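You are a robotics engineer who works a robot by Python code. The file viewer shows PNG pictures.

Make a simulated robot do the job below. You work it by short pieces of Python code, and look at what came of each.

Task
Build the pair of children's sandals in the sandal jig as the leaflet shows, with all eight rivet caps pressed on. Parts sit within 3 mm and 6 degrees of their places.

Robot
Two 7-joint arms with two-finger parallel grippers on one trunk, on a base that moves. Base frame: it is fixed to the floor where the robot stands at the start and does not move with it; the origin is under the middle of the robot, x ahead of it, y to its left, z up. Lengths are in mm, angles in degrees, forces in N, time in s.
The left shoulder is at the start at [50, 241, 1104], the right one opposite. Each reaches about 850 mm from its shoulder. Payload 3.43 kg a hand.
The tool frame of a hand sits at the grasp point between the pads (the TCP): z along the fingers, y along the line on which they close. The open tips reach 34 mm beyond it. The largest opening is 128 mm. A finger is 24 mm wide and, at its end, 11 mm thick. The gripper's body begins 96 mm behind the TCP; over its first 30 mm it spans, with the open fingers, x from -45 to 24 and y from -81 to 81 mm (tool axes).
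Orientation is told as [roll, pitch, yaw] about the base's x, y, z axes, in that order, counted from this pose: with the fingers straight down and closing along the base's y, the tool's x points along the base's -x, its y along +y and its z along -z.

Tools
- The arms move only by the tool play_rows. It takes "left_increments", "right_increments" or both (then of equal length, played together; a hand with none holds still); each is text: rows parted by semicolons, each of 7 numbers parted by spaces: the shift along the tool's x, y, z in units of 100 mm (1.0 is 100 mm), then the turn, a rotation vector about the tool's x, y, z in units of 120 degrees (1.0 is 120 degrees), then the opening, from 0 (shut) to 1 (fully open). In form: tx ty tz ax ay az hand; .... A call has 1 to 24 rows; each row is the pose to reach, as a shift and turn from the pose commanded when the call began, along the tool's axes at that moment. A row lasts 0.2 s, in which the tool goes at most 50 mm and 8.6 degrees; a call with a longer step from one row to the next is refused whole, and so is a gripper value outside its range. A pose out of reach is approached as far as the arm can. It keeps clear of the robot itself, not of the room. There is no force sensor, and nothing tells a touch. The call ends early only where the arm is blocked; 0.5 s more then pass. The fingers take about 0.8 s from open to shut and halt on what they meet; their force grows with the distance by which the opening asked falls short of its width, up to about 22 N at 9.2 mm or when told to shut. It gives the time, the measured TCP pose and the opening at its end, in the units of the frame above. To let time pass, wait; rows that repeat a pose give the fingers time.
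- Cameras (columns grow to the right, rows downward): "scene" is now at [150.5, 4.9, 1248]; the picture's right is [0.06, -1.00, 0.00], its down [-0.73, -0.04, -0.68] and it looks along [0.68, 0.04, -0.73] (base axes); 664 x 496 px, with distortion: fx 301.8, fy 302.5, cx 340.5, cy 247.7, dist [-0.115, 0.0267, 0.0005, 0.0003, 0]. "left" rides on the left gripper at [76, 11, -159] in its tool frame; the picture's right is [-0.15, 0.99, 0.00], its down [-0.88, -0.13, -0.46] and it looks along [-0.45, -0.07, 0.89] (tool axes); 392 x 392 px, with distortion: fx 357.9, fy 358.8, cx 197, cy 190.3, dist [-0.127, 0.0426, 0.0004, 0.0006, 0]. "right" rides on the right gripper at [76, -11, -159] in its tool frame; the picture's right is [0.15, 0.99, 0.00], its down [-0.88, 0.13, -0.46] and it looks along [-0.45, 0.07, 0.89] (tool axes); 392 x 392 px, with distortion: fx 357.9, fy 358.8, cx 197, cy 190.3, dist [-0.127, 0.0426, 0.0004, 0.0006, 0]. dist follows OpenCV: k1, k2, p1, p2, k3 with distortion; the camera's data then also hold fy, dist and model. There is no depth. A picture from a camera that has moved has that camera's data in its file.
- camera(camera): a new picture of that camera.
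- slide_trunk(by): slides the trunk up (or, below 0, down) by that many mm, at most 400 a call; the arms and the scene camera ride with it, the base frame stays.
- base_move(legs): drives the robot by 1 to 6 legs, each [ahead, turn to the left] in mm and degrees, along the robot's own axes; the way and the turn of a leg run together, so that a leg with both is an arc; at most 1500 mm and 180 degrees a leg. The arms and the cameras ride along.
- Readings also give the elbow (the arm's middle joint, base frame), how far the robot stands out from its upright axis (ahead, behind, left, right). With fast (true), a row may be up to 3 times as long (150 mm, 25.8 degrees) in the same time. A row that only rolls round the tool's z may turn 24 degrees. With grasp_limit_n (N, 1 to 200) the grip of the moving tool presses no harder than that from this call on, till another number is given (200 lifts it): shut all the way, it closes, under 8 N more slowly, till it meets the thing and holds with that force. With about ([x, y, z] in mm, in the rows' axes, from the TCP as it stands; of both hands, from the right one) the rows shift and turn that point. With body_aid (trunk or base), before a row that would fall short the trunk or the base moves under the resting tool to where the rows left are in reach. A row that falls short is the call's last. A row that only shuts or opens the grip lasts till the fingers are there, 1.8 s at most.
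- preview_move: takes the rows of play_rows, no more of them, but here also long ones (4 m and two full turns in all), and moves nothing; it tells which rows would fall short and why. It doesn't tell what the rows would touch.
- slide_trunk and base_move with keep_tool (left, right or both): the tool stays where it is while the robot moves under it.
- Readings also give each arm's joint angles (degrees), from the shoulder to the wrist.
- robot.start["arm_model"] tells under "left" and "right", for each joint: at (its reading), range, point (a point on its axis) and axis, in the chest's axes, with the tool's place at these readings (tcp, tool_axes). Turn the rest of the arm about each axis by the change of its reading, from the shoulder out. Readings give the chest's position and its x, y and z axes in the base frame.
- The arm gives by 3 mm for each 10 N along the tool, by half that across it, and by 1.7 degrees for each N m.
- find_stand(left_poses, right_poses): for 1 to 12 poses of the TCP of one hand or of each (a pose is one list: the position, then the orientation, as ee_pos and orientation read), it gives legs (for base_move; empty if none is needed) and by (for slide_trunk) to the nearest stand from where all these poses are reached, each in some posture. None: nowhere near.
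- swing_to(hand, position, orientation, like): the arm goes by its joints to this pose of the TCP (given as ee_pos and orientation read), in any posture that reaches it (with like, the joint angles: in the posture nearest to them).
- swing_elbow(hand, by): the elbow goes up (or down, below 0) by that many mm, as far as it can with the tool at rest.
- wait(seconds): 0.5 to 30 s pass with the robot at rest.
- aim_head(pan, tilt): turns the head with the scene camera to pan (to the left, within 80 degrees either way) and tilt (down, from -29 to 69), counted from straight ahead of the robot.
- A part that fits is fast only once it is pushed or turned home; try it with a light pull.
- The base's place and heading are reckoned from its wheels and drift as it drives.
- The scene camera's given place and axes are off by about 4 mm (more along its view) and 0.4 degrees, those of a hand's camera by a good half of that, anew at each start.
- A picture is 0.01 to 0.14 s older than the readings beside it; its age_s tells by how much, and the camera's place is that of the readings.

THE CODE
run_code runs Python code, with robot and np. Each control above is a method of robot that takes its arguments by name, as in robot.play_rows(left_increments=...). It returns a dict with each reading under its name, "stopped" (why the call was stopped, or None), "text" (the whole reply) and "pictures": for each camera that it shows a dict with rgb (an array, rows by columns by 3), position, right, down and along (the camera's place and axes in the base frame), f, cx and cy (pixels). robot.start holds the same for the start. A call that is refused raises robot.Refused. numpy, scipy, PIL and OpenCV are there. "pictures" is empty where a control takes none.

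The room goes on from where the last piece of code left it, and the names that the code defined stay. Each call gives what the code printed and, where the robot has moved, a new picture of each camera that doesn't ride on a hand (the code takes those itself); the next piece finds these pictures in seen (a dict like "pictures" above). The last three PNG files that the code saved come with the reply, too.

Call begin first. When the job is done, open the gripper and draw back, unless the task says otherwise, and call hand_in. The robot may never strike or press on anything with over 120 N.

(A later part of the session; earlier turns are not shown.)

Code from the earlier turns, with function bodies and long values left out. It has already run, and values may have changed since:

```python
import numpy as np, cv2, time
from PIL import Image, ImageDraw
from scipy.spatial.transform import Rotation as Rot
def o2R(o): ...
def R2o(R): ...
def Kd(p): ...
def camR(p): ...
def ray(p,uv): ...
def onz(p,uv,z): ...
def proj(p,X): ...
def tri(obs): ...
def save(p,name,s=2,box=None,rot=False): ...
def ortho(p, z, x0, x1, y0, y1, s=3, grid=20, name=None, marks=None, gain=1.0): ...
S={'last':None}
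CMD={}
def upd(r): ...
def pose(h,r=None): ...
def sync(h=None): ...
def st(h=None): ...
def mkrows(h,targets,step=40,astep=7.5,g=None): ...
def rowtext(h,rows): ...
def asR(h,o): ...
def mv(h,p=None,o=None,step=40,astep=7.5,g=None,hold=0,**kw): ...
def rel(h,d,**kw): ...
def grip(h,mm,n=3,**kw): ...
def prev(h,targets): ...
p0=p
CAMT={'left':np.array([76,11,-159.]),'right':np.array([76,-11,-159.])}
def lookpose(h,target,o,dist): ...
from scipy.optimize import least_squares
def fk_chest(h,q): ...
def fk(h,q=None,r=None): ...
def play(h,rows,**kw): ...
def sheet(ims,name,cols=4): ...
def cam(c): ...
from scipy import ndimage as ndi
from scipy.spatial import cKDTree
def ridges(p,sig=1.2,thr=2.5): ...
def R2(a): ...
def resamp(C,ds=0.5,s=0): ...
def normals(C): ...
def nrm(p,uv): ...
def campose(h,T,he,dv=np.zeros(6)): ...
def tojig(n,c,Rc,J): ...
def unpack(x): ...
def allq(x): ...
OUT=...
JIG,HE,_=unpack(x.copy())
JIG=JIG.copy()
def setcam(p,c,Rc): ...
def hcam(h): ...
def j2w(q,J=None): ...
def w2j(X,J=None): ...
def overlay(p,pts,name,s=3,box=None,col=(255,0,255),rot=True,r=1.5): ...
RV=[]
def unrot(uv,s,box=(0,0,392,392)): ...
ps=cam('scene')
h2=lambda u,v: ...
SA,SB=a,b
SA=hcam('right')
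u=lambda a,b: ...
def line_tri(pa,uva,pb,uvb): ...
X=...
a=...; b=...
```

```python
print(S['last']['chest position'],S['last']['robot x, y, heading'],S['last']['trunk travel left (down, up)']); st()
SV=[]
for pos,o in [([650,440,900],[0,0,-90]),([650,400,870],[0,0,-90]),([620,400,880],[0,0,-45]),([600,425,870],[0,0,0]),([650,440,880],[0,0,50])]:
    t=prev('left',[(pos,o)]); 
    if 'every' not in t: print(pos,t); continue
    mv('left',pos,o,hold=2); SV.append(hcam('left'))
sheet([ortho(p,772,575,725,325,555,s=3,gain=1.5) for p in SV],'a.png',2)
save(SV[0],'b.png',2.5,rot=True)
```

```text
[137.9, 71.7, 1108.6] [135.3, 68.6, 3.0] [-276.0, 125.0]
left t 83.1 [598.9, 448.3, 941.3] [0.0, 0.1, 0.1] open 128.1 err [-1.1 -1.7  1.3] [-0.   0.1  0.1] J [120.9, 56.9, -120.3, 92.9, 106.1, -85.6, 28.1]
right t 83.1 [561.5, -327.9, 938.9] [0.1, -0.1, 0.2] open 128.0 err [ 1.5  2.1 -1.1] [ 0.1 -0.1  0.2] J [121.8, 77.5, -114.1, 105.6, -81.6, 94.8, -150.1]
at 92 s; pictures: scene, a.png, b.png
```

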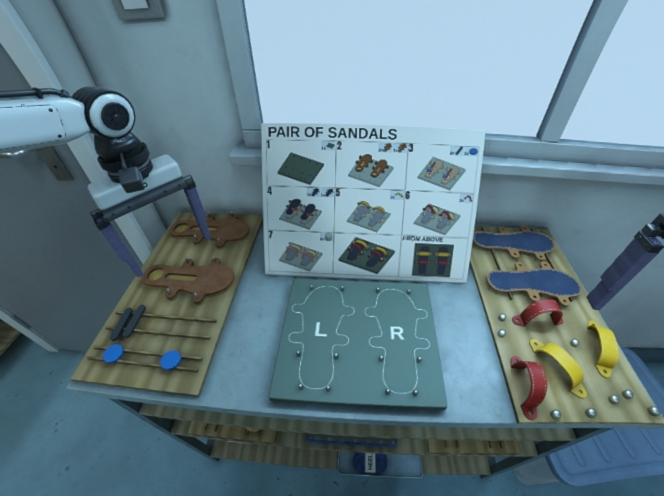

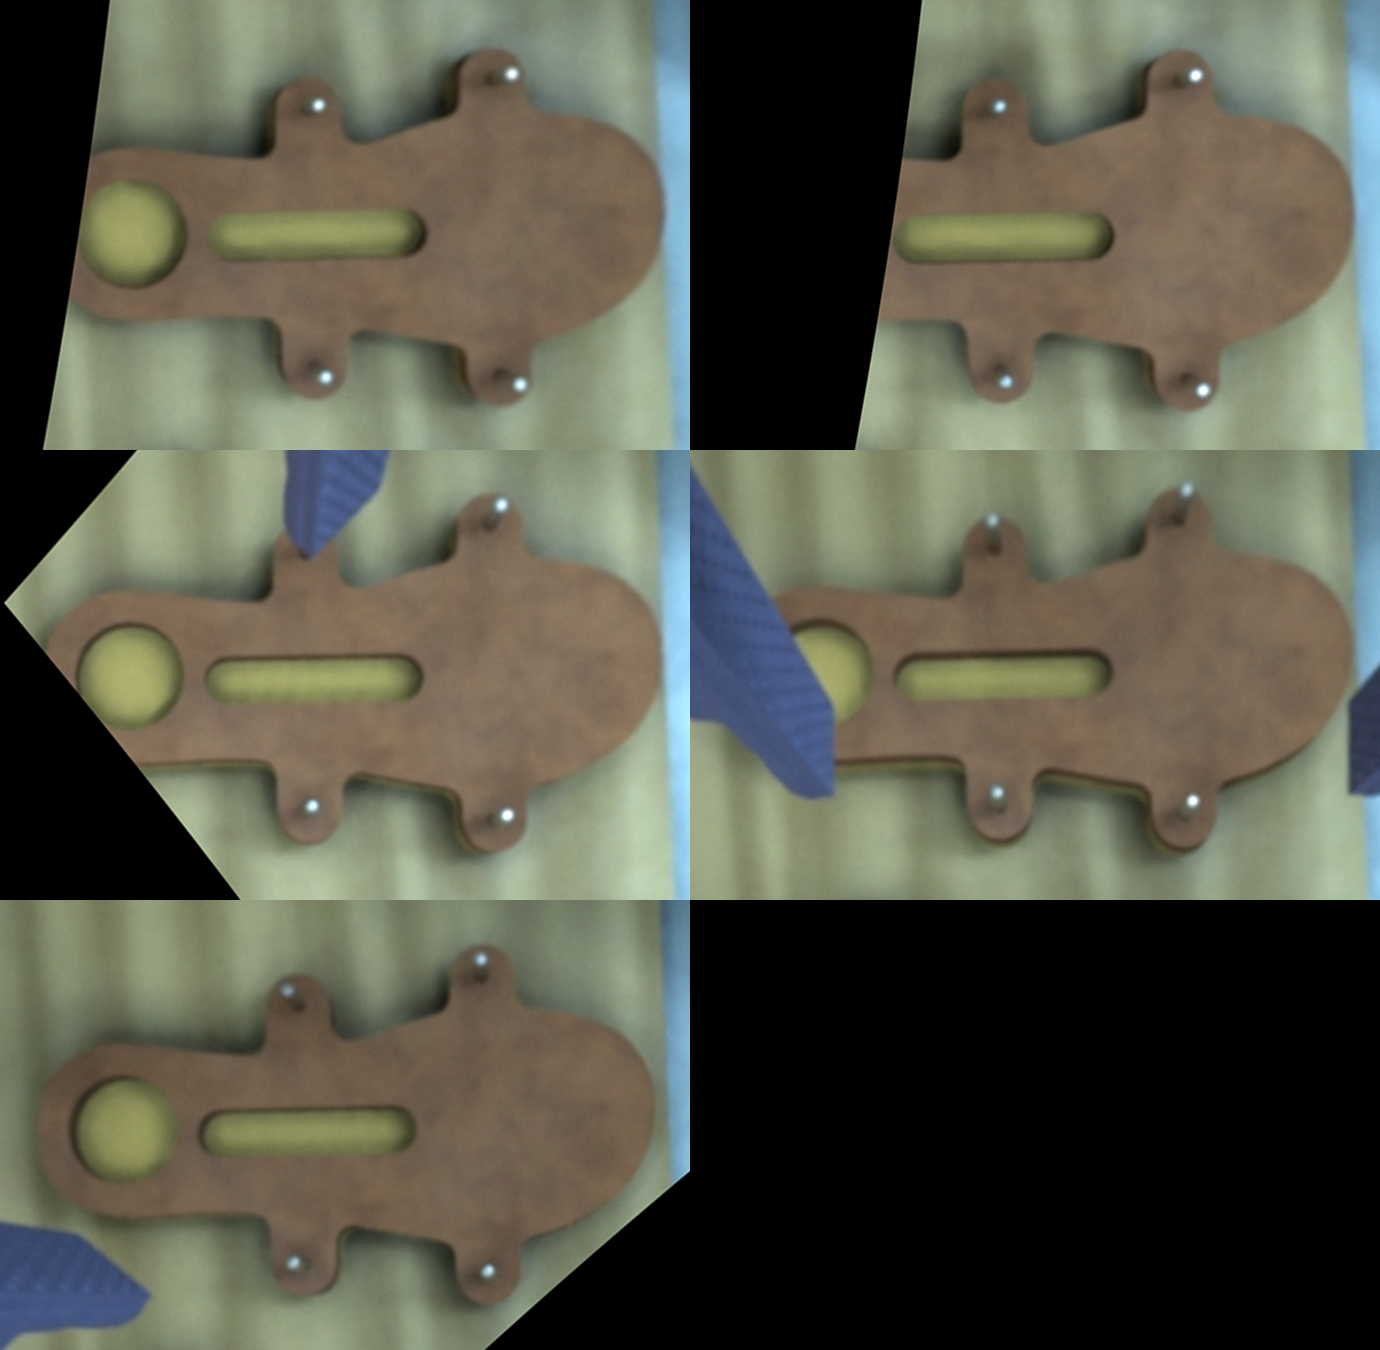

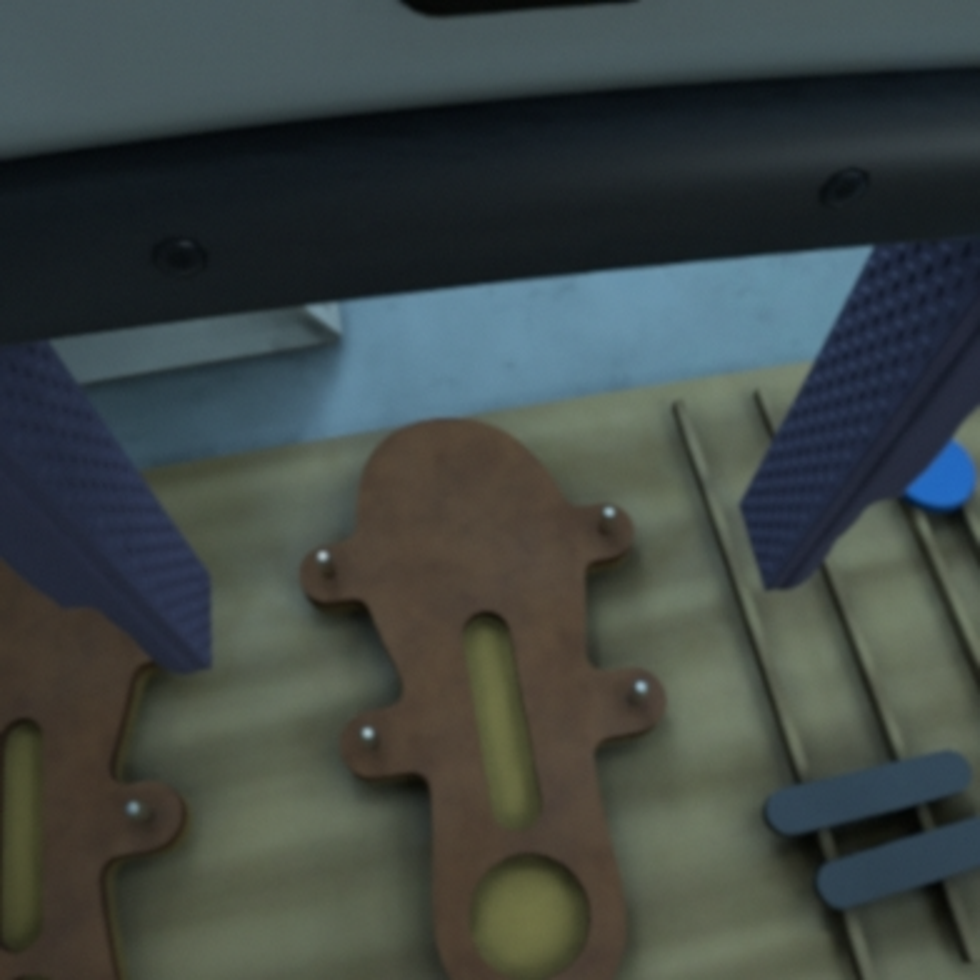

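```python
OUTC=np.array([0,-67.1])
def side_out(s):  # outline in part frame
    C=OUT-OUTC
    if s=='L': C=(C*[1,-1])[::-1]
    return C
def outn(C):
    N=normals(C); A=np.sum(C[:,0]*np.roll(C[:,1],-1)-C[:,1]*np.roll(C[:,0],-1))
    return -N if A>0 else N
def p2w(q,T): return np.array(q,float)@R2(T[2]).T+T[:2]
def w2p(X,T): return (np.array(X,float)[...,:2]-T[:2])@R2(T[2])
def addz(X,z): 
    X=np.atleast_2d(X); return np.c_[X[:,:2],np.full(len(X),z)]
def samp(F,uv):
    return ndi.map_coordinates(F,[uv[...,1],uv[...,0]],order=3,mode='constant',cval=np.nan,prefilter=False)
def f_brown(p):
    a=p['rgb'].astype(float); return ndi.gaussian_filter((a[...,0]-a[...,1])/(a.sum(2)+30)*300,0.7)
def edgefit(views,C,N,T,feat,free=(0,1,2,3),off=0.,fitoff=False,rng=(5,3,2,1.5),minstep=3,away=None,verbose=True,mask=None):
    T=np.array(T,float); Fs=[feat(p) for p in views]
    for r in rng:
        obs=[]
        for p,F in zip(views,Fs):
            Wp=p2w(C+N*off,T); Wn=N@R2(T[2]).T; t=np.arange(-r-1,r+1.01,0.1)
            X=Wp[:,None,:]+Wn[:,None,:]*t[None,:,None]
            uv=proj(p,addz(X.reshape(-1,2),T[3])).reshape(len(C),len(t),2)
            v=samp(F,uv); g=v[:,:-20]-v[:,20:]; tt=t[10:-10]
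            ok=np.isfinite(g).all(1); g=np.nan_to_num(g); k=g.argmax(1); ok&=(g.max(1)>minstep)&(k>0)&(k<len(tt)-1)
            if away is not None:
                d=Wp-p['position'][:2]; d=d/(p['position'][2]-T[3]); ok&=(d*Wn).sum(1)>away
            if mask is not None: ok&=mask(p,uv[:,len(t)//2])
            i=np.nonzero(ok)[0]
            if len(i)==0: continue
            obs.append((p,i,ray(p,uv[i,k[i]+10])))
        def res(x):
            T2=T.copy(); T2[list(free)]=x[:len(free)]; o2=x[-1] if fitoff else off; out=[]
            for p,i,v in obs:
                X=p['position']+v*((T2[3]-p['position'][2])/v[:,2])[:,None]
                out.append(((w2p(X,T2)-C[i])*N[i]).sum(1)-o2)
            return np.concatenate(out)
        s=least_squares(res,np.r_[T[list(free)],[off] if fitoff else []],loss='cauchy',f_scale=0.4)
        T[list(free)]=s.x[:len(free)]
        if fitoff: off=s.x[-1]
    if verbose: print('fit',T.round(2),'off',round(off,2),'n',len(s.fun),'mad',np.median(np.abs(s.fun)).round(2))
    return T
for s in 'RL':
    C=side_out(s)[::3]; N=outn(side_out(s))[::3]
    T=edgefit(SV,C,N,[650,438,-88,770],f_brown,fitoff=True,away=-0.05,rng=(6,6,4,3,2,1.5))
    if s=='R': TR=T
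def blob(p,X,r=5,feat=None):
    uv=proj(p,X); g=ndi.gaussian_filter(p['rgb'][...,2].astype(float),0.8) if feat is None else feat(p)
    u0,v0=np.round(uv).astype(int)
    if u0<r+3 or v0<r+3 or u0>=g.shape[1]-r-3 or v0>=g.shape[0]-r-3: return None,0
    w=g[v0-r:v0+r+1,u0-r:u0+r+1]; k=np.unravel_index(w.argmax(),w.shape); v1,u1=v0-r+k[0],u0-r+k[1]
    w=g[v1-3:v1+4,u1-3:u1+4]; amp=w.max()-w.min(); w=np.maximum(w-(w.max()+w.min())/2,0); c=ndi.center_of_mass(w)
    return np.array([u1-3+c[1],v1-3+c[0]]),amp
for X in [(691,453,786),(701,393,786),(604,452,786),(602,391,786)]:
    obs=[]
    for p in SV:
        uv,a=blob(p,X,8)
        if a>30: obs.append((p,uv))
    Y,e=tri(obs); print(Y.round(2),e,w2p(Y,TR).round(2))
ortho(SV[4],TR[3],575,725,325,555,s=5,gain=1.5,name='a.png',grid=0)
im=Image.open('a.png'); d=ImageDraw.Draw(im)
for x_ in p2w(side_out('R')[::4],TR): d.point(((555-x_[1])*5,(725-x_[0])*5),fill=(255,0,255))
im.save('a.png')
```

```text
fit [647.9  438.23 -88.81 778.35] off 1.32 n 1340 mad 0.39
fit [648.46 438.23 -89.32 778.74] off 1.06 n 648 mad 0.47
[687.55 453.44 792.08] [0.42, 0.34, 0.74, 0.54] [-14.38  39.96]
[697.05 393.47 791.93] [0.62, 0.2, 0.32, 0.58, 0.61] [45.77 48.21]
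[603.38 451.55 793.15] [0.36, 0.59, 0.38, 0.5, 0.36] [-14.24 -44.23]
[600.8  391.68 793.27] [0.67, 0.48, 0.32, 0.28, 0.26] [ 45.56 -48.06]
at 92 s; pictures: a.png
```

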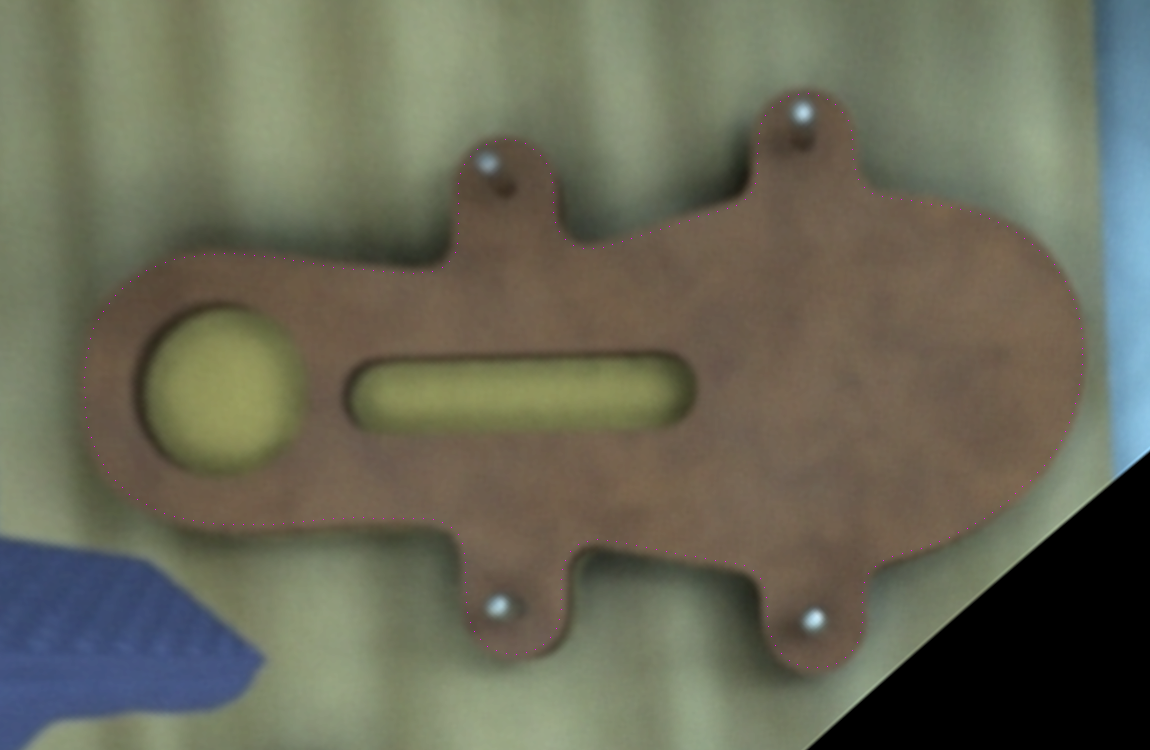

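```python
def zsweep(views,box,zs,sig=(0.7,6),feat=lambda a:a.mean(2)):
    out=[]
    for z in zs:
        I=[]
        for p in views:
            a=feat(ortho(p,z,*box,s=2).astype(float)); a=ndi.gaussian_filter(a,sig[0]*2)-ndi.gaussian_filter(a,sig[1]*2); I.append((a-a.mean())/a.std())
        out.append(np.mean([np.mean(I[i]*I[j]) for i in range(len(I)) for j in range(i)]))
    out=np.array(out); return round(float(zs[out.argmax()]),1),out.max().round(2)
zs=np.arange(750,785,.5)
print('tray edge',zsweep([SV[0],SV[1],SV[3],SV[4]],(700,725,322,350),zs))
print('tray grain',zsweep([SV[0],SV[1],SV[2],SV[4]],(570,590,410,445),zs))
print('tray grain',zsweep([SV[0],SV[1],SV[3],SV[4]],(705,730,410,445),zs))
print('slot floor',zsweep([SV[0],SV[1],SV[2],SV[3],SV[4]],(643,652,425,475),zs,sig=(.5,3)))
print('right tray',zsweep([RV[0],RV[1]],(540,600,-225,-195),zs))
# pockets
def stadium(L,Wd,n=120):
    r=Wd/2; a=np.linspace(-90,90,30); A=np.c_[L/2-r+r*np.cos(np.radians(a)),r*np.sin(np.radians(a))]
    m=np.linspace(L/2-r,-(L/2-r),40)[1:-1]; Mm=np.c_[m,np.full(len(m),r)]
    C=np.r_[A,Mm,-A,-Mm]; return C
def circle(D,n=72):
    a=np.linspace(0,2*np.pi,n,endpoint=False); return np.c_[np.cos(a),np.sin(a)]*D/2
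C=circle(35); Tp=edgefit(SV,C,-outn(C),[*p2w([-74,0],TR),0,778.4],f_brown,free=(0,1,3),fitoff=True,away=-0.05); print(w2p(Tp,TR))
C=stadium(72,16); Ts=edgefit(SV,C,-outn(C),[*p2w([-14,0],TR),TR[2],778.4],f_brown,free=(0,1,2),fitoff=True,away=-0.1); print(w2p(Ts,TR),Ts[2]-TR[2])
def tips(h,op=None,T=None):
    t,R=T or CMD[h]; op=S['last'][h+'_opening'] if op is None else op
    return np.array([t+R@[x,s*y,z] for s in (1,-1) for x in (-12,12) for y,z in ((op/2,34),(op/2+11,34),(op/2,0))])
a=overlay(SV[0],tips('left',128,SV[0]['cmd']['left']),None,3,(0,100,392,260)); b=overlay(RV[3],tips('right',128,RV[3]['cmd']['right']),None,3,(0,100,392,260)); sheet([a,b],'a.png',1)
```

```text
tray edge (761.0, np.float64(0.82))
tray grain (768.0, np.float64(0.98))
tray grain (766.5, np.float64(0.96))
slot floor (774.5, np.float64(0.92))
right tray (759.5, np.float64(0.94))
fit [647.39 510.99   0.   777.91] off -0.06 n 100 mad 0.22
[-72.75197782   1.00545157]
fit [646.6  451.14 -88.76 778.4 ] off 0.49 n 413 mad 0.31
[-12.92950929  -1.03256126] 0.04555613746553888
at 92 s; pictures: a.png
```

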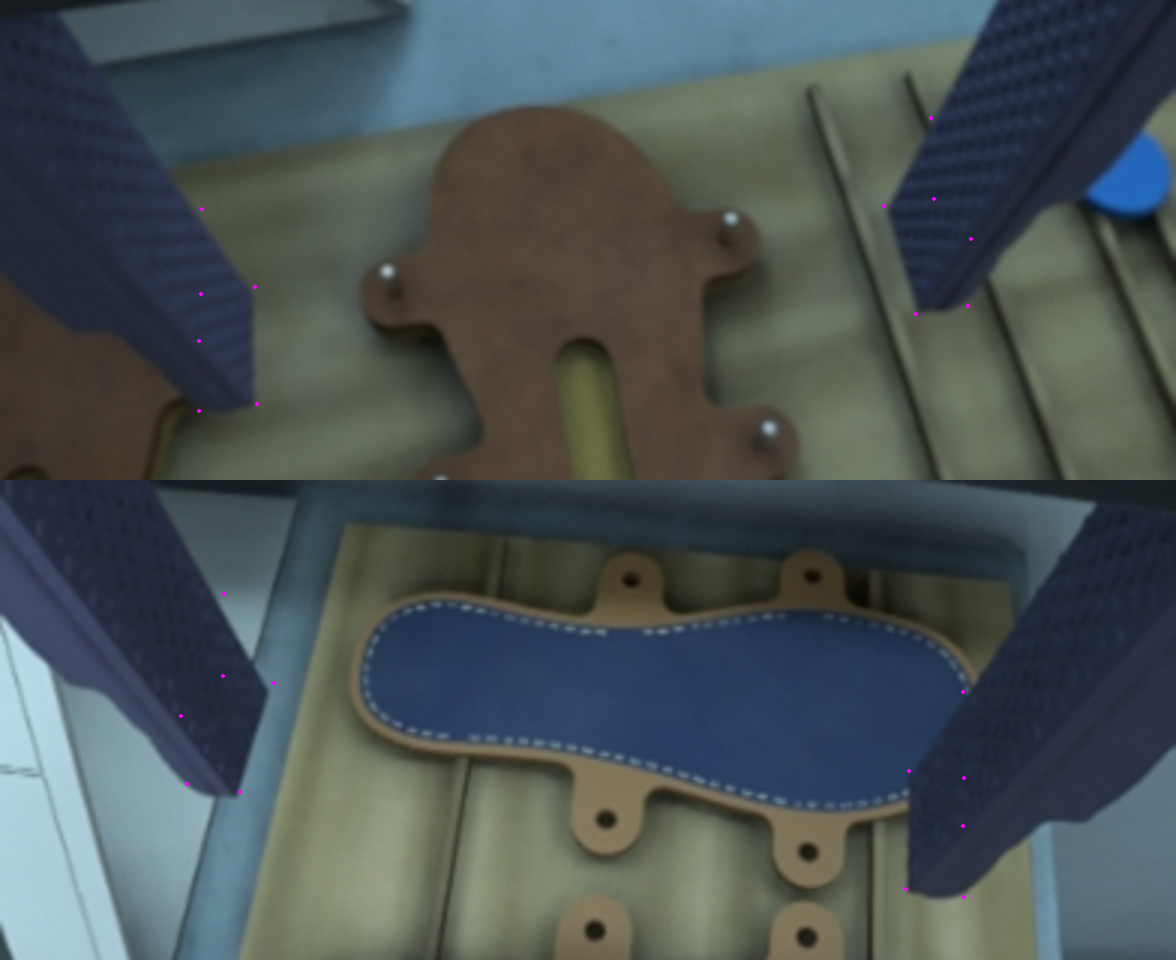

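```python
OUTN=normals(OUT); OUTT=cKDTree(OUT)
def jigpnp(p,h,prior=(2,2,2,.15,.15,.15),thr=None):
    uv=ridges(p,1.4,thr or (1.2 if h=='left' else 2.0)); n=nrm(p,uv); dv=np.zeros(6); T=p['cmd'][h]
    for lim in (4,3,2,1,0.6,0.6):
        q=tojig(n,*campose(h,T,HE[h],dv),JIG); dd,ii=OUTT.query(q); m=dd<lim
        f=lambda d:np.r_[((tojig(n[m],*campose(h,T,HE[h],d),JIG)-OUT[ii[m]])*OUTN[ii[m]]).sum(1)/0.5,d/np.array(prior)]
        s=least_squares(f,dv,loss='soft_l1'); dv=s.x
    return dv,m.sum()
mv('left',[600,300,900],[0,0,0]); mv('left',[565,140,870],[0,0,2.5],g=0.1); mv('left',[565,140,820],hold=2)
for z in [816,813,811,810,809,808,807,806]:
    mv('left',[565,140,z],hold=2); p=hcam('left'); dv,n=jigpnp(p,'left')
    print(z,dv.round(2),n,'vis z',round(z+dv[2],2),'read',pose('left')[0][2],'fk',fk('left')[0][2].round(2))
    if dv[2]>2: break
save(p,'a.png',2,rot=True)
mv('left',[565,140,870]);
```

```text
816 [ 1.82 -0.03 -1.13 -0.    0.15 -0.09] 56 vis z 814.87 read 816.9 fk 816.64
813 [ 1.83  0.54  0.7   0.05  0.01 -0.37] 53 vis z 813.7 read 812.5 fk 813.84
811 [ 1.97 -0.2  -1.74  0.11  0.06 -0.22] 54 vis z 809.26 read 812.0 fk 812.2
810 [ 1.92 -0.16 -1.58  0.09  0.04 -0.27] 55 vis z 808.42 read 812.0 fk 812.06
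809 [ 2.93  0.4  -5.3   0.06  0.   -0.3 ] 62 vis z 803.7 read 812.0 fk 812.23
808 [ 3.15 -0.05 -5.42  0.04 -0.02 -0.39] 62 vis z 802.58 read 812.0 fk 812.23
807 [ 2.94  0.35 -3.85  0.03  0.   -0.52] 66 vis z 803.15 read 812.0 fk 812.27
806 [ 1.71  0.46 -2.03  0.04 -0.02 -0.28] 60 vis z 803.97 read 812.0 fk 812.37
at 103 s; pictures: scene, a.png
```

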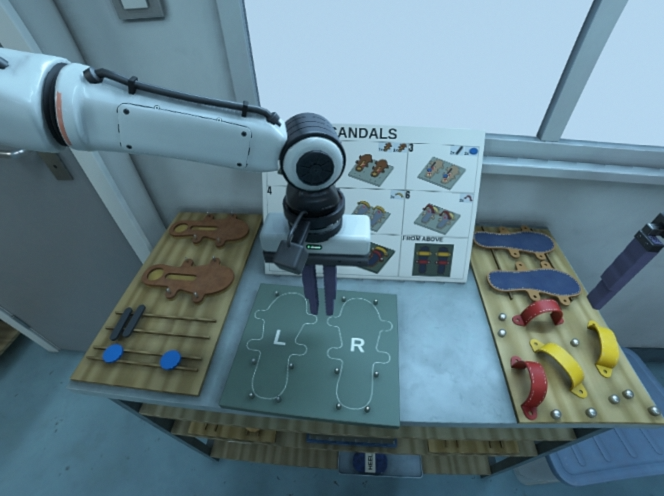

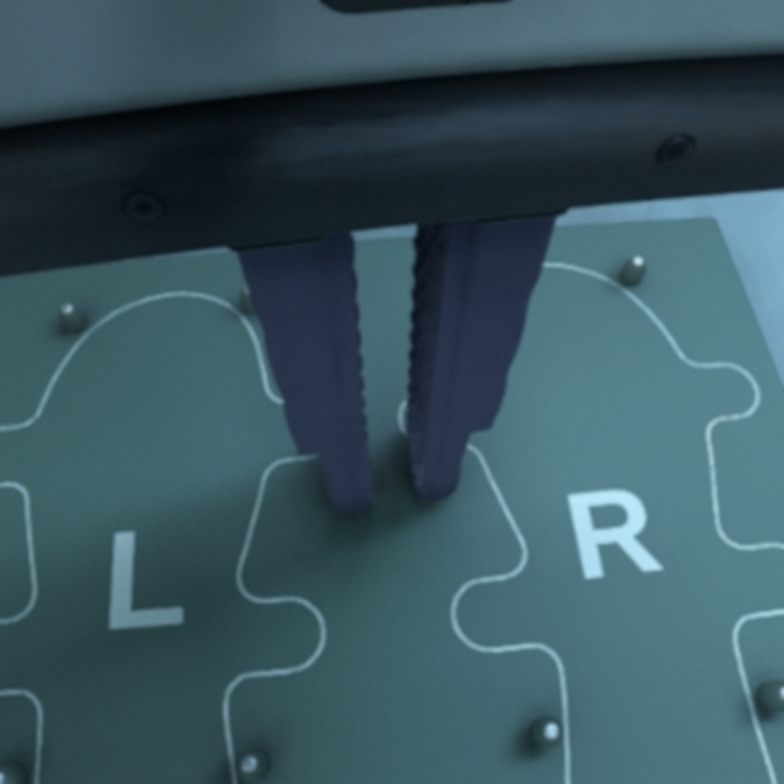

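```python
JIG_OLD=JIG.copy()
mv('left',[520,140,920],[0,0,0],g=1.0,hold=3); a=hcam('left')
ortho(a,776,380,700,-20,330,s=3,name='a.png')
pn=cam('scene'); 
sheet([ortho(q,770,380,900,-430,600,s=1.2) for q in (ps,pn)],'b.png',1)
```

```text
at 105 s; pictures: scene, a.png, b.png
```

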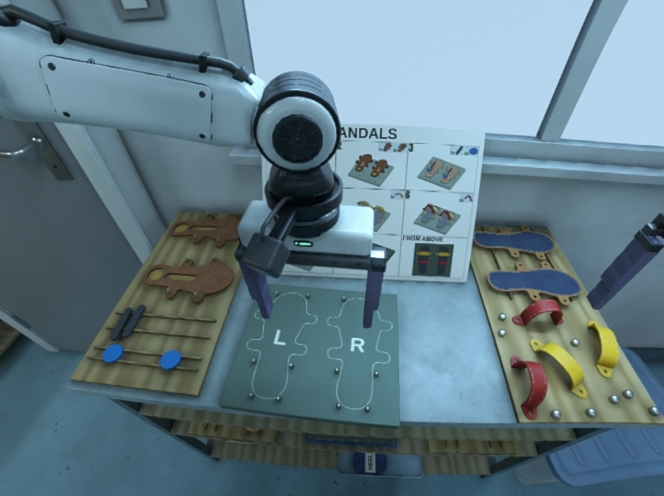

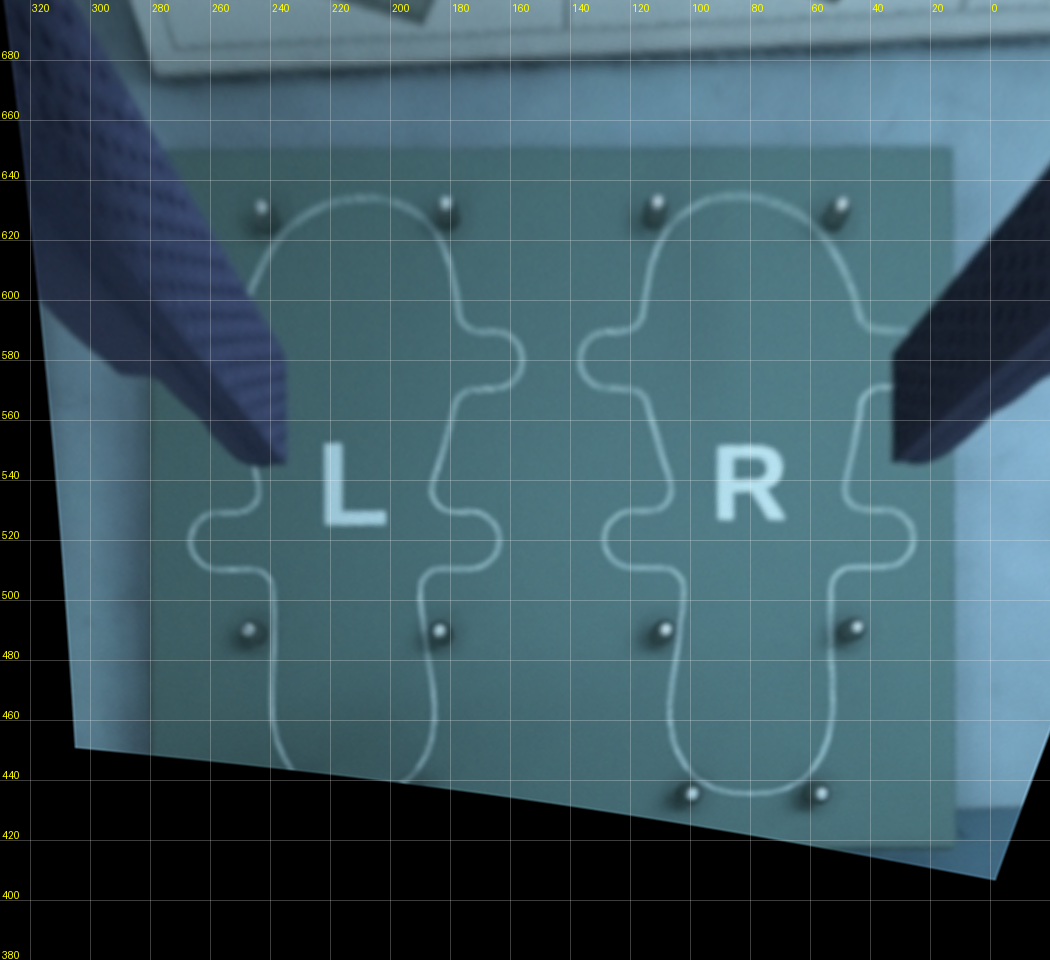

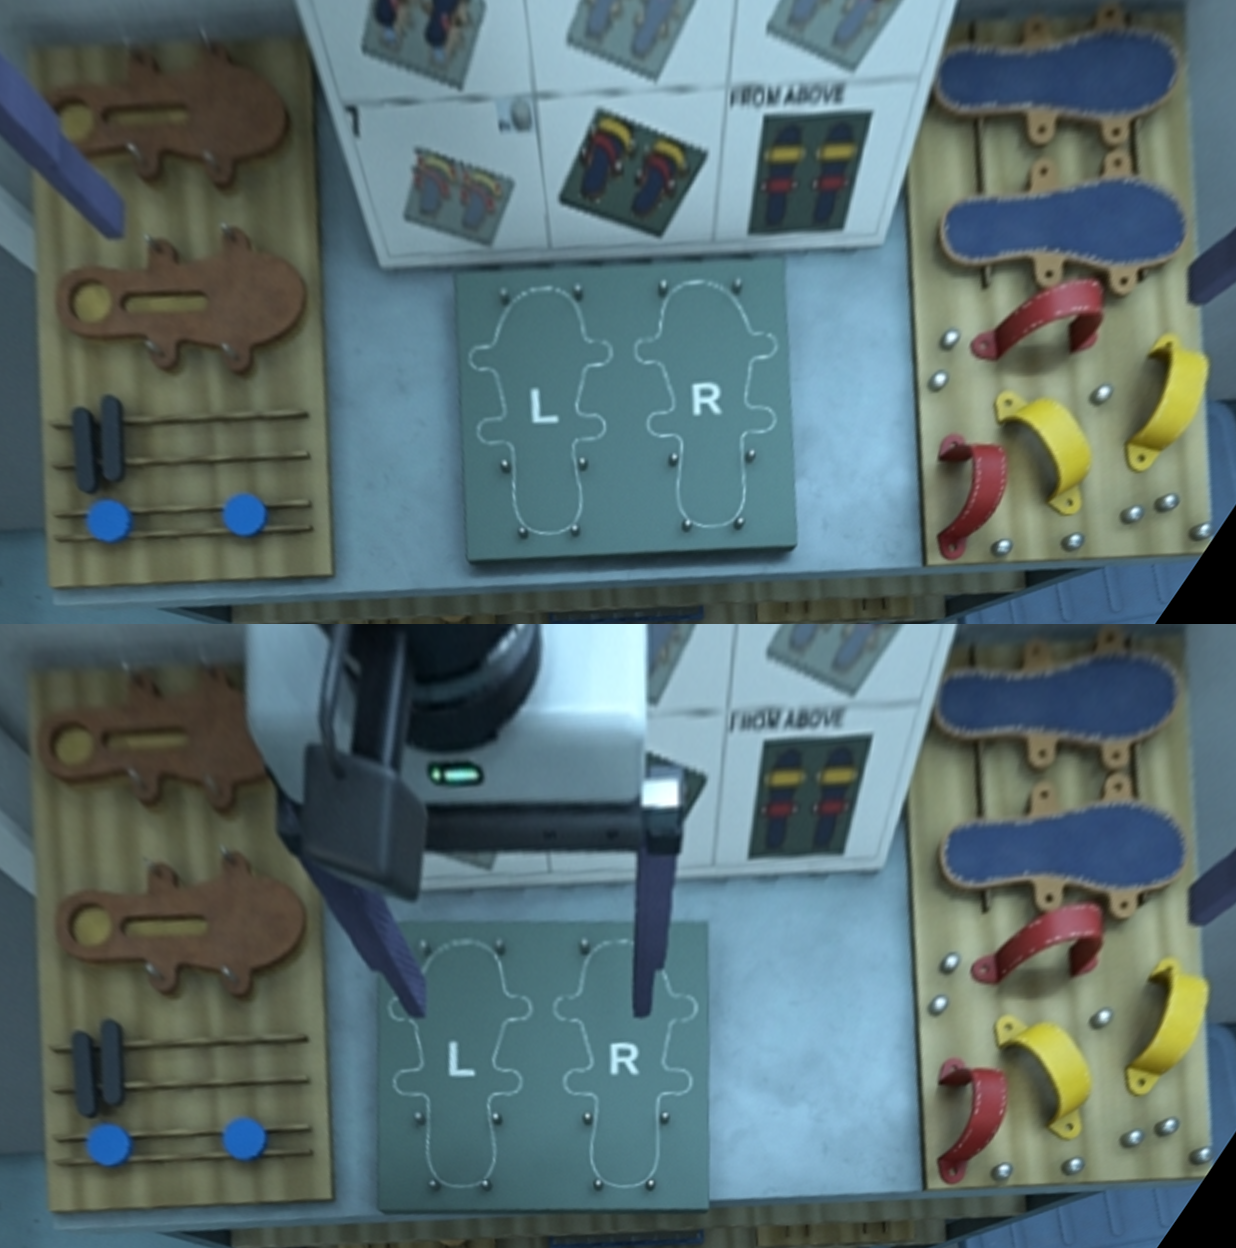

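```python
pcontact=p
def jigfit(views,J,free=(0,1,2)):
    J=np.array(J,float); D=[]
    for p in views:
        D.append((nrm(p,ridges(p,1.4,1.2 if p['cam']=='left' else 2.0)),np.array(p['position']),camR(p)))
    allq=lambda J:np.concatenate([tojig(n,c,R,J) for n,c,R in D])
    for lim in (6,4,3,2,1.5,1,0.8):
        dd,ii=OUTT.query(allq(J)); m=dd<lim
        def f(x):
            J2=J.copy(); J2[list(free)]=x; return ((allq(J2)[m]-OUT[ii[m]])*OUTN[ii[m]]).sum(1)
        s=least_squares(f,J[list(free)],loss='soft_l1',f_scale=.4); J[list(free)]=s.x
    print('jig',J.round(2),'n',m.sum(),'rms',s.fun.std().round(2)); return J
JV=[a]
for pos,o in [([540,160,900],[0,0,-90]),([540,130,890],[0,0,60]),([500,90,880],[0,0,0]),([500,200,880],[0,0,0])]:
    mv('left',pos,o,hold=2); JV.append(hcam('left'))
for v in JV: jigfit([v],[535,146,0.2,775.7])
JIG=jigfit(JV,[535,146,0.2,775.7],free=(0,1,2,3))
print(jigpnp(pcontact,'left',prior=(3,3,10,.3,.3,.3)))
```

```text
jig [534.85 146.1    0.2  775.7 ] n 1146 rms 0.16
jig [534.35 145.72  -0.08 775.7 ] n 1221 rms 0.14
jig [535.02 144.68   0.05 775.7 ] n 1267 rms 0.12
jig [533.48 144.75   0.41 775.7 ] n 1139 rms 0.17
jig [534.27 143.39   0.19 775.7 ] n 1162 rms 0.19
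jig [534.69 145.32  -0.06 774.94] n 4195 rms 0.43
(array([ 0.02512898,  0.56861455,  4.66610156,  0.06682642, -0.06648262, -0.12749508]), np.int64(1226))
at 115 s; pictures: scene
```

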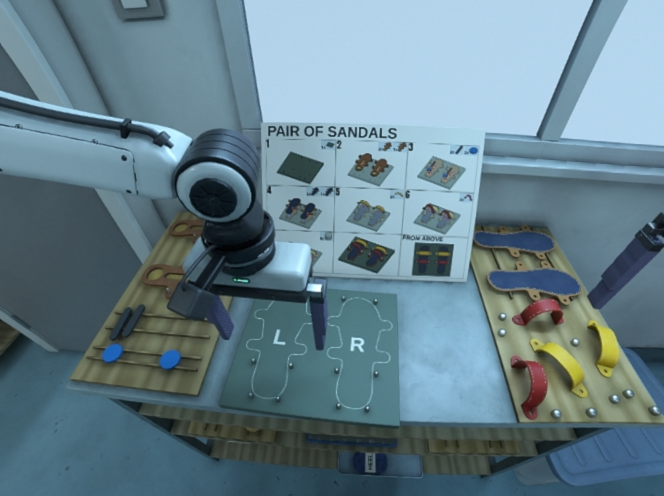

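```python
JIG[3]=775.4
for v in JV:
    dv,n=jigpnp(v,'left'); t,R=v['cmd']['left']
    print('vis',dv.round(2),'read',(v['pose']['left'][0]-t).round(1),'fk',(v['fk']['left'][0]-t).round(1),np.degrees(Rot.from_matrix(v['fk']['left'][1]@R.T).as_rotvec()).round(2),'cam',(v['raw'][0]-t-R@CAMT['left']).round(1))
def chk(tag):
    v=hcam('left'); dv,n=jigpnp(v,'left'); t,R=v['cmd']['left']
    print(tag,'vis',dv.round(2),'fk',(v['fk']['left'][0]-t).round(1),'read',(v['pose']['left'][0]-t).round(1),S['last']['chest position'],S['last']['t'])
chk('now'); upd(robot.wait(seconds=1)); chk('wait'); mv('left',hold=3); chk('hold')
for d in [(0,1,0),(0,-1,0),(0,-1,0),(1,0,0),(-1,0,0),(0,0,-20),(0,-60,0),(0,0,0),(0,0,20),(0,60,0),(0,0,0)]:
    rel('left',d,hold=2,step=20); chk(str(d))
```

```text
vis [-0.95 -1.15 -0.01  0.16 -0.23 -0.22] read [-1.2 -2.3 -0.2] fk [-1.1 -2.6 -0.1] [ 0.01 -0.11 -0.1 ] cam [-1.6 -2.3 -0.1]
vis [ 0.09  0.09 -0.44 -0.21 -0.09  0.05] read [-0.3  0.  -0.7] fk [-0.4 -1.6 -0.4] [-0.2  -0.01  0.15] cam [-0.4 -0.5  0.5]
vis [-0.19  0.71 -0.73  0.02  0.03 -0.1 ] read [-1.4  0.2 -1.3] fk [-1.3 -0.4  0. ] [ 0.01  0.03 -0.02] cam [-1.8 -0.8  0.1]
vis [ 0.07  0.71 -0.46  0.08 -0.32 -0.46] read [ 0.3  0.2 -0.3] fk [-0.1  0.8 -1.2] [-0.04 -0.18 -0.32] cam [-1.7  0.2 -0.1]
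vis [-0.14  2.29 -0.27 -0.09 -0.32 -0.25] read [-1.  1.  1.] fk [-0.3  1.5  1.8] [-0.17 -0.27 -0.08] cam [-1.7  1.3 -0.3]
now vis [-0.14  2.29 -0.27 -0.09 -0.33 -0.25] fk [-0.3  1.5  1.8] read [-1.  1.  1.] [138.0, 70.8, 1106.0] 115.4
wait vis [-0.09  2.36 -0.23  0.05 -0.28 -0.19] fk [-0.5  1.4  1.7] read [-1.   1.1  1. ] [138.0, 71.0, 1106.0] 116.4
hold vis [-0.13  2.35 -0.27  0.05 -0.28 -0.2 ] fk [-0.5  1.4  1.7] read [-1.   1.1  1. ] [138.0, 71.0, 1106.0] 117.2
(0, 1, 0) vis [-0.27  2.39 -0.33  0.06 -0.3  -0.19] fk [-1.1  1.5  1.6] read [-1.   1.9 -0.5] [138.0, 71.0, 1106.0] 117.9
(0, -1, 0) vis [-0.02  1.32 -0.22  0.06 -0.29 -0.2 ] fk [-0.5  0.3  1.5] read [-1.3 -1.   0.2] [137.9, 71.1, 1106.0] 118.6
(0, -1, 0) vis [ 0.03  1.35 -0.27  0.02 -0.33 -0.19] fk [0.2 0.4 2. ] read [-0.2  1.5  0.8] [138.0, 71.0, 1106.0] 119.3
(1, 0, 0) vis [-0.29  0.7  -0.3   0.04 -0.28 -0.22] fk [-0.9  0.1  1.5] read [-0.4 -0.2  0.6] [137.9, 71.1, 1106.0] 120.1
(-1, 0, 0) vis [-0.19  0.73 -0.27  0.03 -0.29 -0.21] fk [-1.1 -0.   1.3] read [-1.2  0.  -0.4] [138.0, 71.0, 1106.0] 120.8
(0, 0, -20) vis [-0.94  0.98 -0.21  0.07 -0.29 -0.2 ] fk [-1.6 -0.1  1.8] read [-0.7  0.4  0.4] [137.8, 71.0, 1106.4] 121.5
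(0, -60, 0) vis [-0.55  0.65  0.46  0.07 -0.31 -0.24] fk [-0.9 -0.3  2.6] read [-0.4  0.1  0.6] [138.0, 71.0, 1106.1] 122.8
(0, 0, 0) vis [-0.54  0.91  0.35  0.05 -0.3  -0.22] fk [-0.6  0.1  2.8] read [-0.4  0.4  0.5] [138.0, 71.0, 1106.1] 123.5
(0, 0, 20) vis [-1.45  1.21  0.81  0.04 -0.24 -0.2 ] fk [-2.4  0.7  2.7] read [-0.9  0.6  2. ] [138.1, 71.0, 1106.1] 124.2
(0, 60, 0) vis [-2.12  1.68 -0.25 -0.03 -0.24 -0.24] fk [-2.6  0.8  1.9] read [-2.6  1.   1. ] [138.0, 70.9, 1105.7] 125.3
(0, 0, 0) vis [-1.93  1.43 -0.08  0.08 -0.25 -0.2 ] fk [-2.4  0.5  2. ] read [-2.5  0.9  1.2] [138.0, 71.0, 1105.8] 126.0
at 126 s; pictures: scene
```

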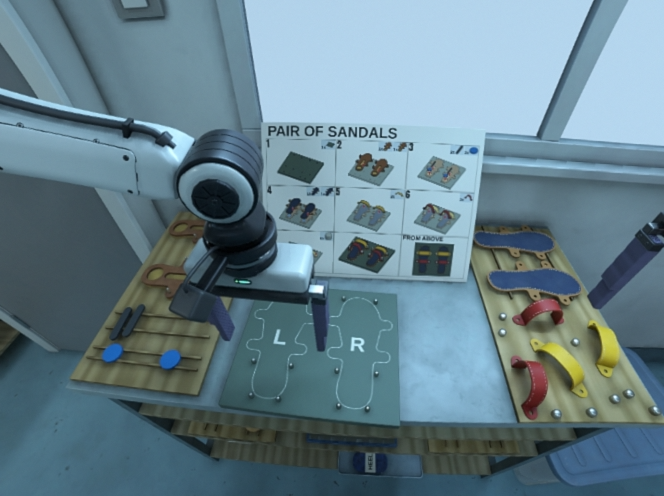

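```python
TIP={'left':35.7,'right':35.7}
def est(h,p=None):
    c,Rc=CMD[h]; r,Rr=pose(h); f,Rf,_=fk(h)
    if p is not None:
        cc=p['raw'][0]-Rr@CAMT[h]; wxy=(.1,.3,.45,.15); wz=(.4,.3,.1,.2)
    else: cc=r; wxy=(.1,.4,.5,0); wz=(.45,.4,.15,0)
    A=np.array([c,r,f,cc]); t=np.r_[np.array(wxy)@A[:,:2],np.array(wz)@A[:,2]]
    R=Rot.from_matrix(np.array([Rc,Rr,Rf])).mean(weights=[.3,.35,.35]).as_matrix()
    return t,R
def hcam(h):
    p=cam(h); p['raw']=(p['position'].copy(),camR(p)); p['est']=est(h,p)
    setcam(p,*campose(h,p['est'],HE[h])); return p
def goto(h,pos,o=None,tol=0.6,n=3,**kw):
    pos=np.array(pos,float); mv(h,pos,o,hold=1,**kw)
    for i in range(n):
        e=pos-est(h)[0]; e[2]=0
        if np.linalg.norm(e)<tol: break
        rel(h,e*0.8,hold=1)
    return (est(h)[0]-pos).round(2)
def showfit(p,z,pts,name,box=None,s=5,gain=1.4,col=(255,0,255),grid=0,ret=False):
    pts=np.atleast_2d(pts)
    if box is None: box=(pts[:,0].min()-15,pts[:,0].max()+15,pts[:,1].min()-15,pts[:,1].max()+15)
    im=Image.fromarray(ortho(p,z,*box,s=s,gain=gain)); d=ImageDraw.Draw(im)
    for x_ in pts:
        c,r=(box[3]-x_[1])*s-.5,(box[1]-x_[0])*s-.5; d.ellipse([c-1,r-1,c+1,r+1],fill=col)
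    if name: im.save(name)
    return np.array(im)
def edgey(s,x):
    C=side_out(s); a=C[(np.abs(C[:,0]-x)<.4)]; return a[:,1].max().round(1),a[:,1].min().round(1)
for x_ in (-88,-72,-60,-48,-30,-3,0,3,14,25,26,30,33): print(x_,edgey('R',x_))
def solefit(views,s,T,free=(0,1,2),**kw):
    return edgefit(views,side_out(s)[::3],outn(side_out(s))[::3],T,f_brown,free=free,off=1.3,away=-0.1,**kw)
POST={'R':np.array([(-14.3,40.0),(-14.3,-44.2),(45.7,48.15),(45.7,-48.1)])}; POST['L']=POST['R']*[1,-1]
def posts(p,s,T,dz=14.2):
    out=[]
    for q in POST[s]:
        X=np.r_[p2w(q,T),T[3]+dz]; uv,a=blob(p,X,5)
        out.append(onz(p,uv,X[2])[:2] if a>25 else [np.nan]*2)
    return np.array(out)
g=p2w([14.5,0.3],TR); print(g)
mv('left',[560,330,900],[0,0,-45],g=92/128); print(goto('left',[*g,860],[0,0,TR[2]]))
v=hcam('left'); T=solefit([v],'R',TR); print(w2p(posts(v,'R',T),T)-POST['R'])
showfit(v,T[3],np.r_[p2w(side_out('R')[::6],T),tips('left')[:,:2]],'a.png');
```

```text
-88 (np.float64(24.2), np.float64(-22.1))
-72 (np.float64(27.8), np.float64(-26.4))
-60 (np.float64(26.7), np.float64(-26.3))
-48 (np.float64(24.5), np.float64(-25.5))
-30 (np.float64(23.4), np.float64(-26.5))
-3 (np.float64(29.6), np.float64(-33.1))
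0 (np.float64(27.5), np.float64(-31.1))
3 (np.float64(27.3), np.float64(-30.9))
14 (np.float64(30.4), np.float64(-33.2))
25 (np.float64(33.6), np.float64(-35.4))
26 (np.float64(33.8), np.float64(-35.6))
30 (np.float64(34.9), np.float64(-36.3))
33 (np.float64(36.4), np.float64(-37.8))
[648.50475309 423.73922631]
[-0.56 -1.02  0.34]
fit [647.83 437.9  -88.85 778.35] off 1.3 n 279 mad 0.21
[[-0.09502676 -0.06828593]
 [ 0.01646654 -0.06089159]
 [-0.14298055 -0.06718565]
 [ 0.06758596 -0.03527063]]
at 131 s; pictures: scene, a.png
```

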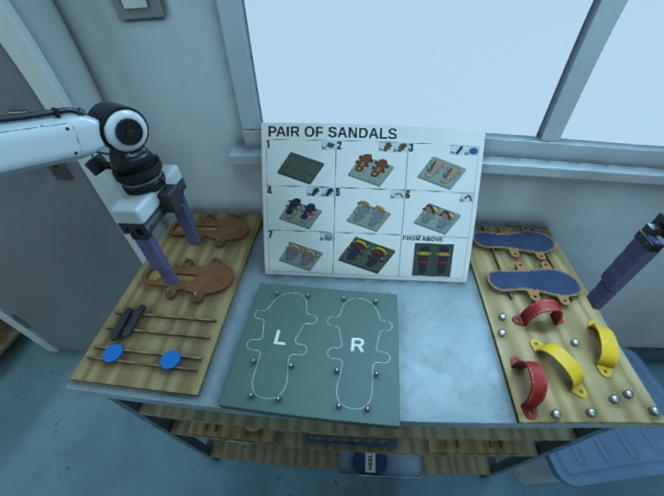

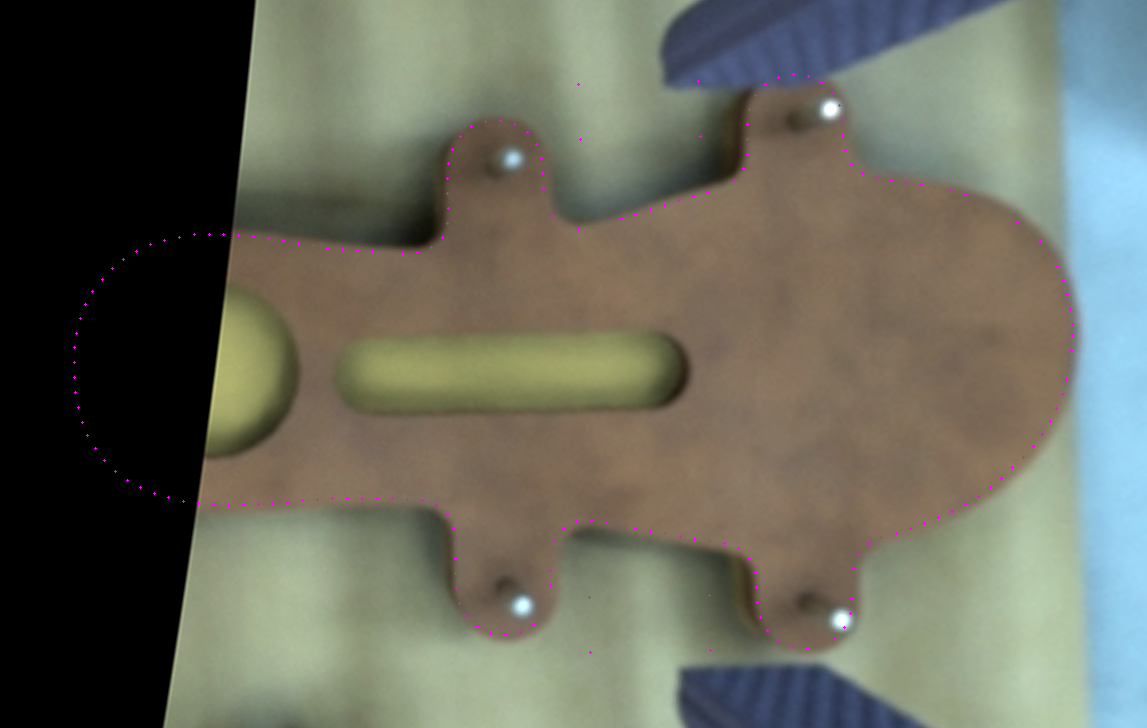

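```python
TR=T; g=p2w([15.5,-0.9],TR)
print(goto('left',[*g,825],[0,0,TR[2]],step=20,tol=0.8))
rel('left',[0,0,804-825],step=10,hold=1); v0=hcam('left'); print(v0['est'][0]-[*g,804])
print(grip('left',0,n=5)); v1=hcam('left')
rel('left',[0,0,15],step=6); rel('left',[0,0,35],step=20,hold=1); v2=hcam('left'); st('left')
sheet([overlay(q,None,None,2,(0,0,392,280)) for q in (v0,v1,v2)],'a.png',2)
```

```text
[-0.04  0.37  0.47]
[-0.79687139  0.71191592 -0.59912766]
71.5
left t 137.4 [645.6, 422.5, 854.7] [0.1, -0.1, -88.7] open 71.5 err [-0.9 -0.8  0.7] [-0.1 -0.1  0.1] J [102.5, 49.2, -112.1, 83.3, 99.8, -78.5, -60.3]
at 137 s; pictures: scene, a.png
```

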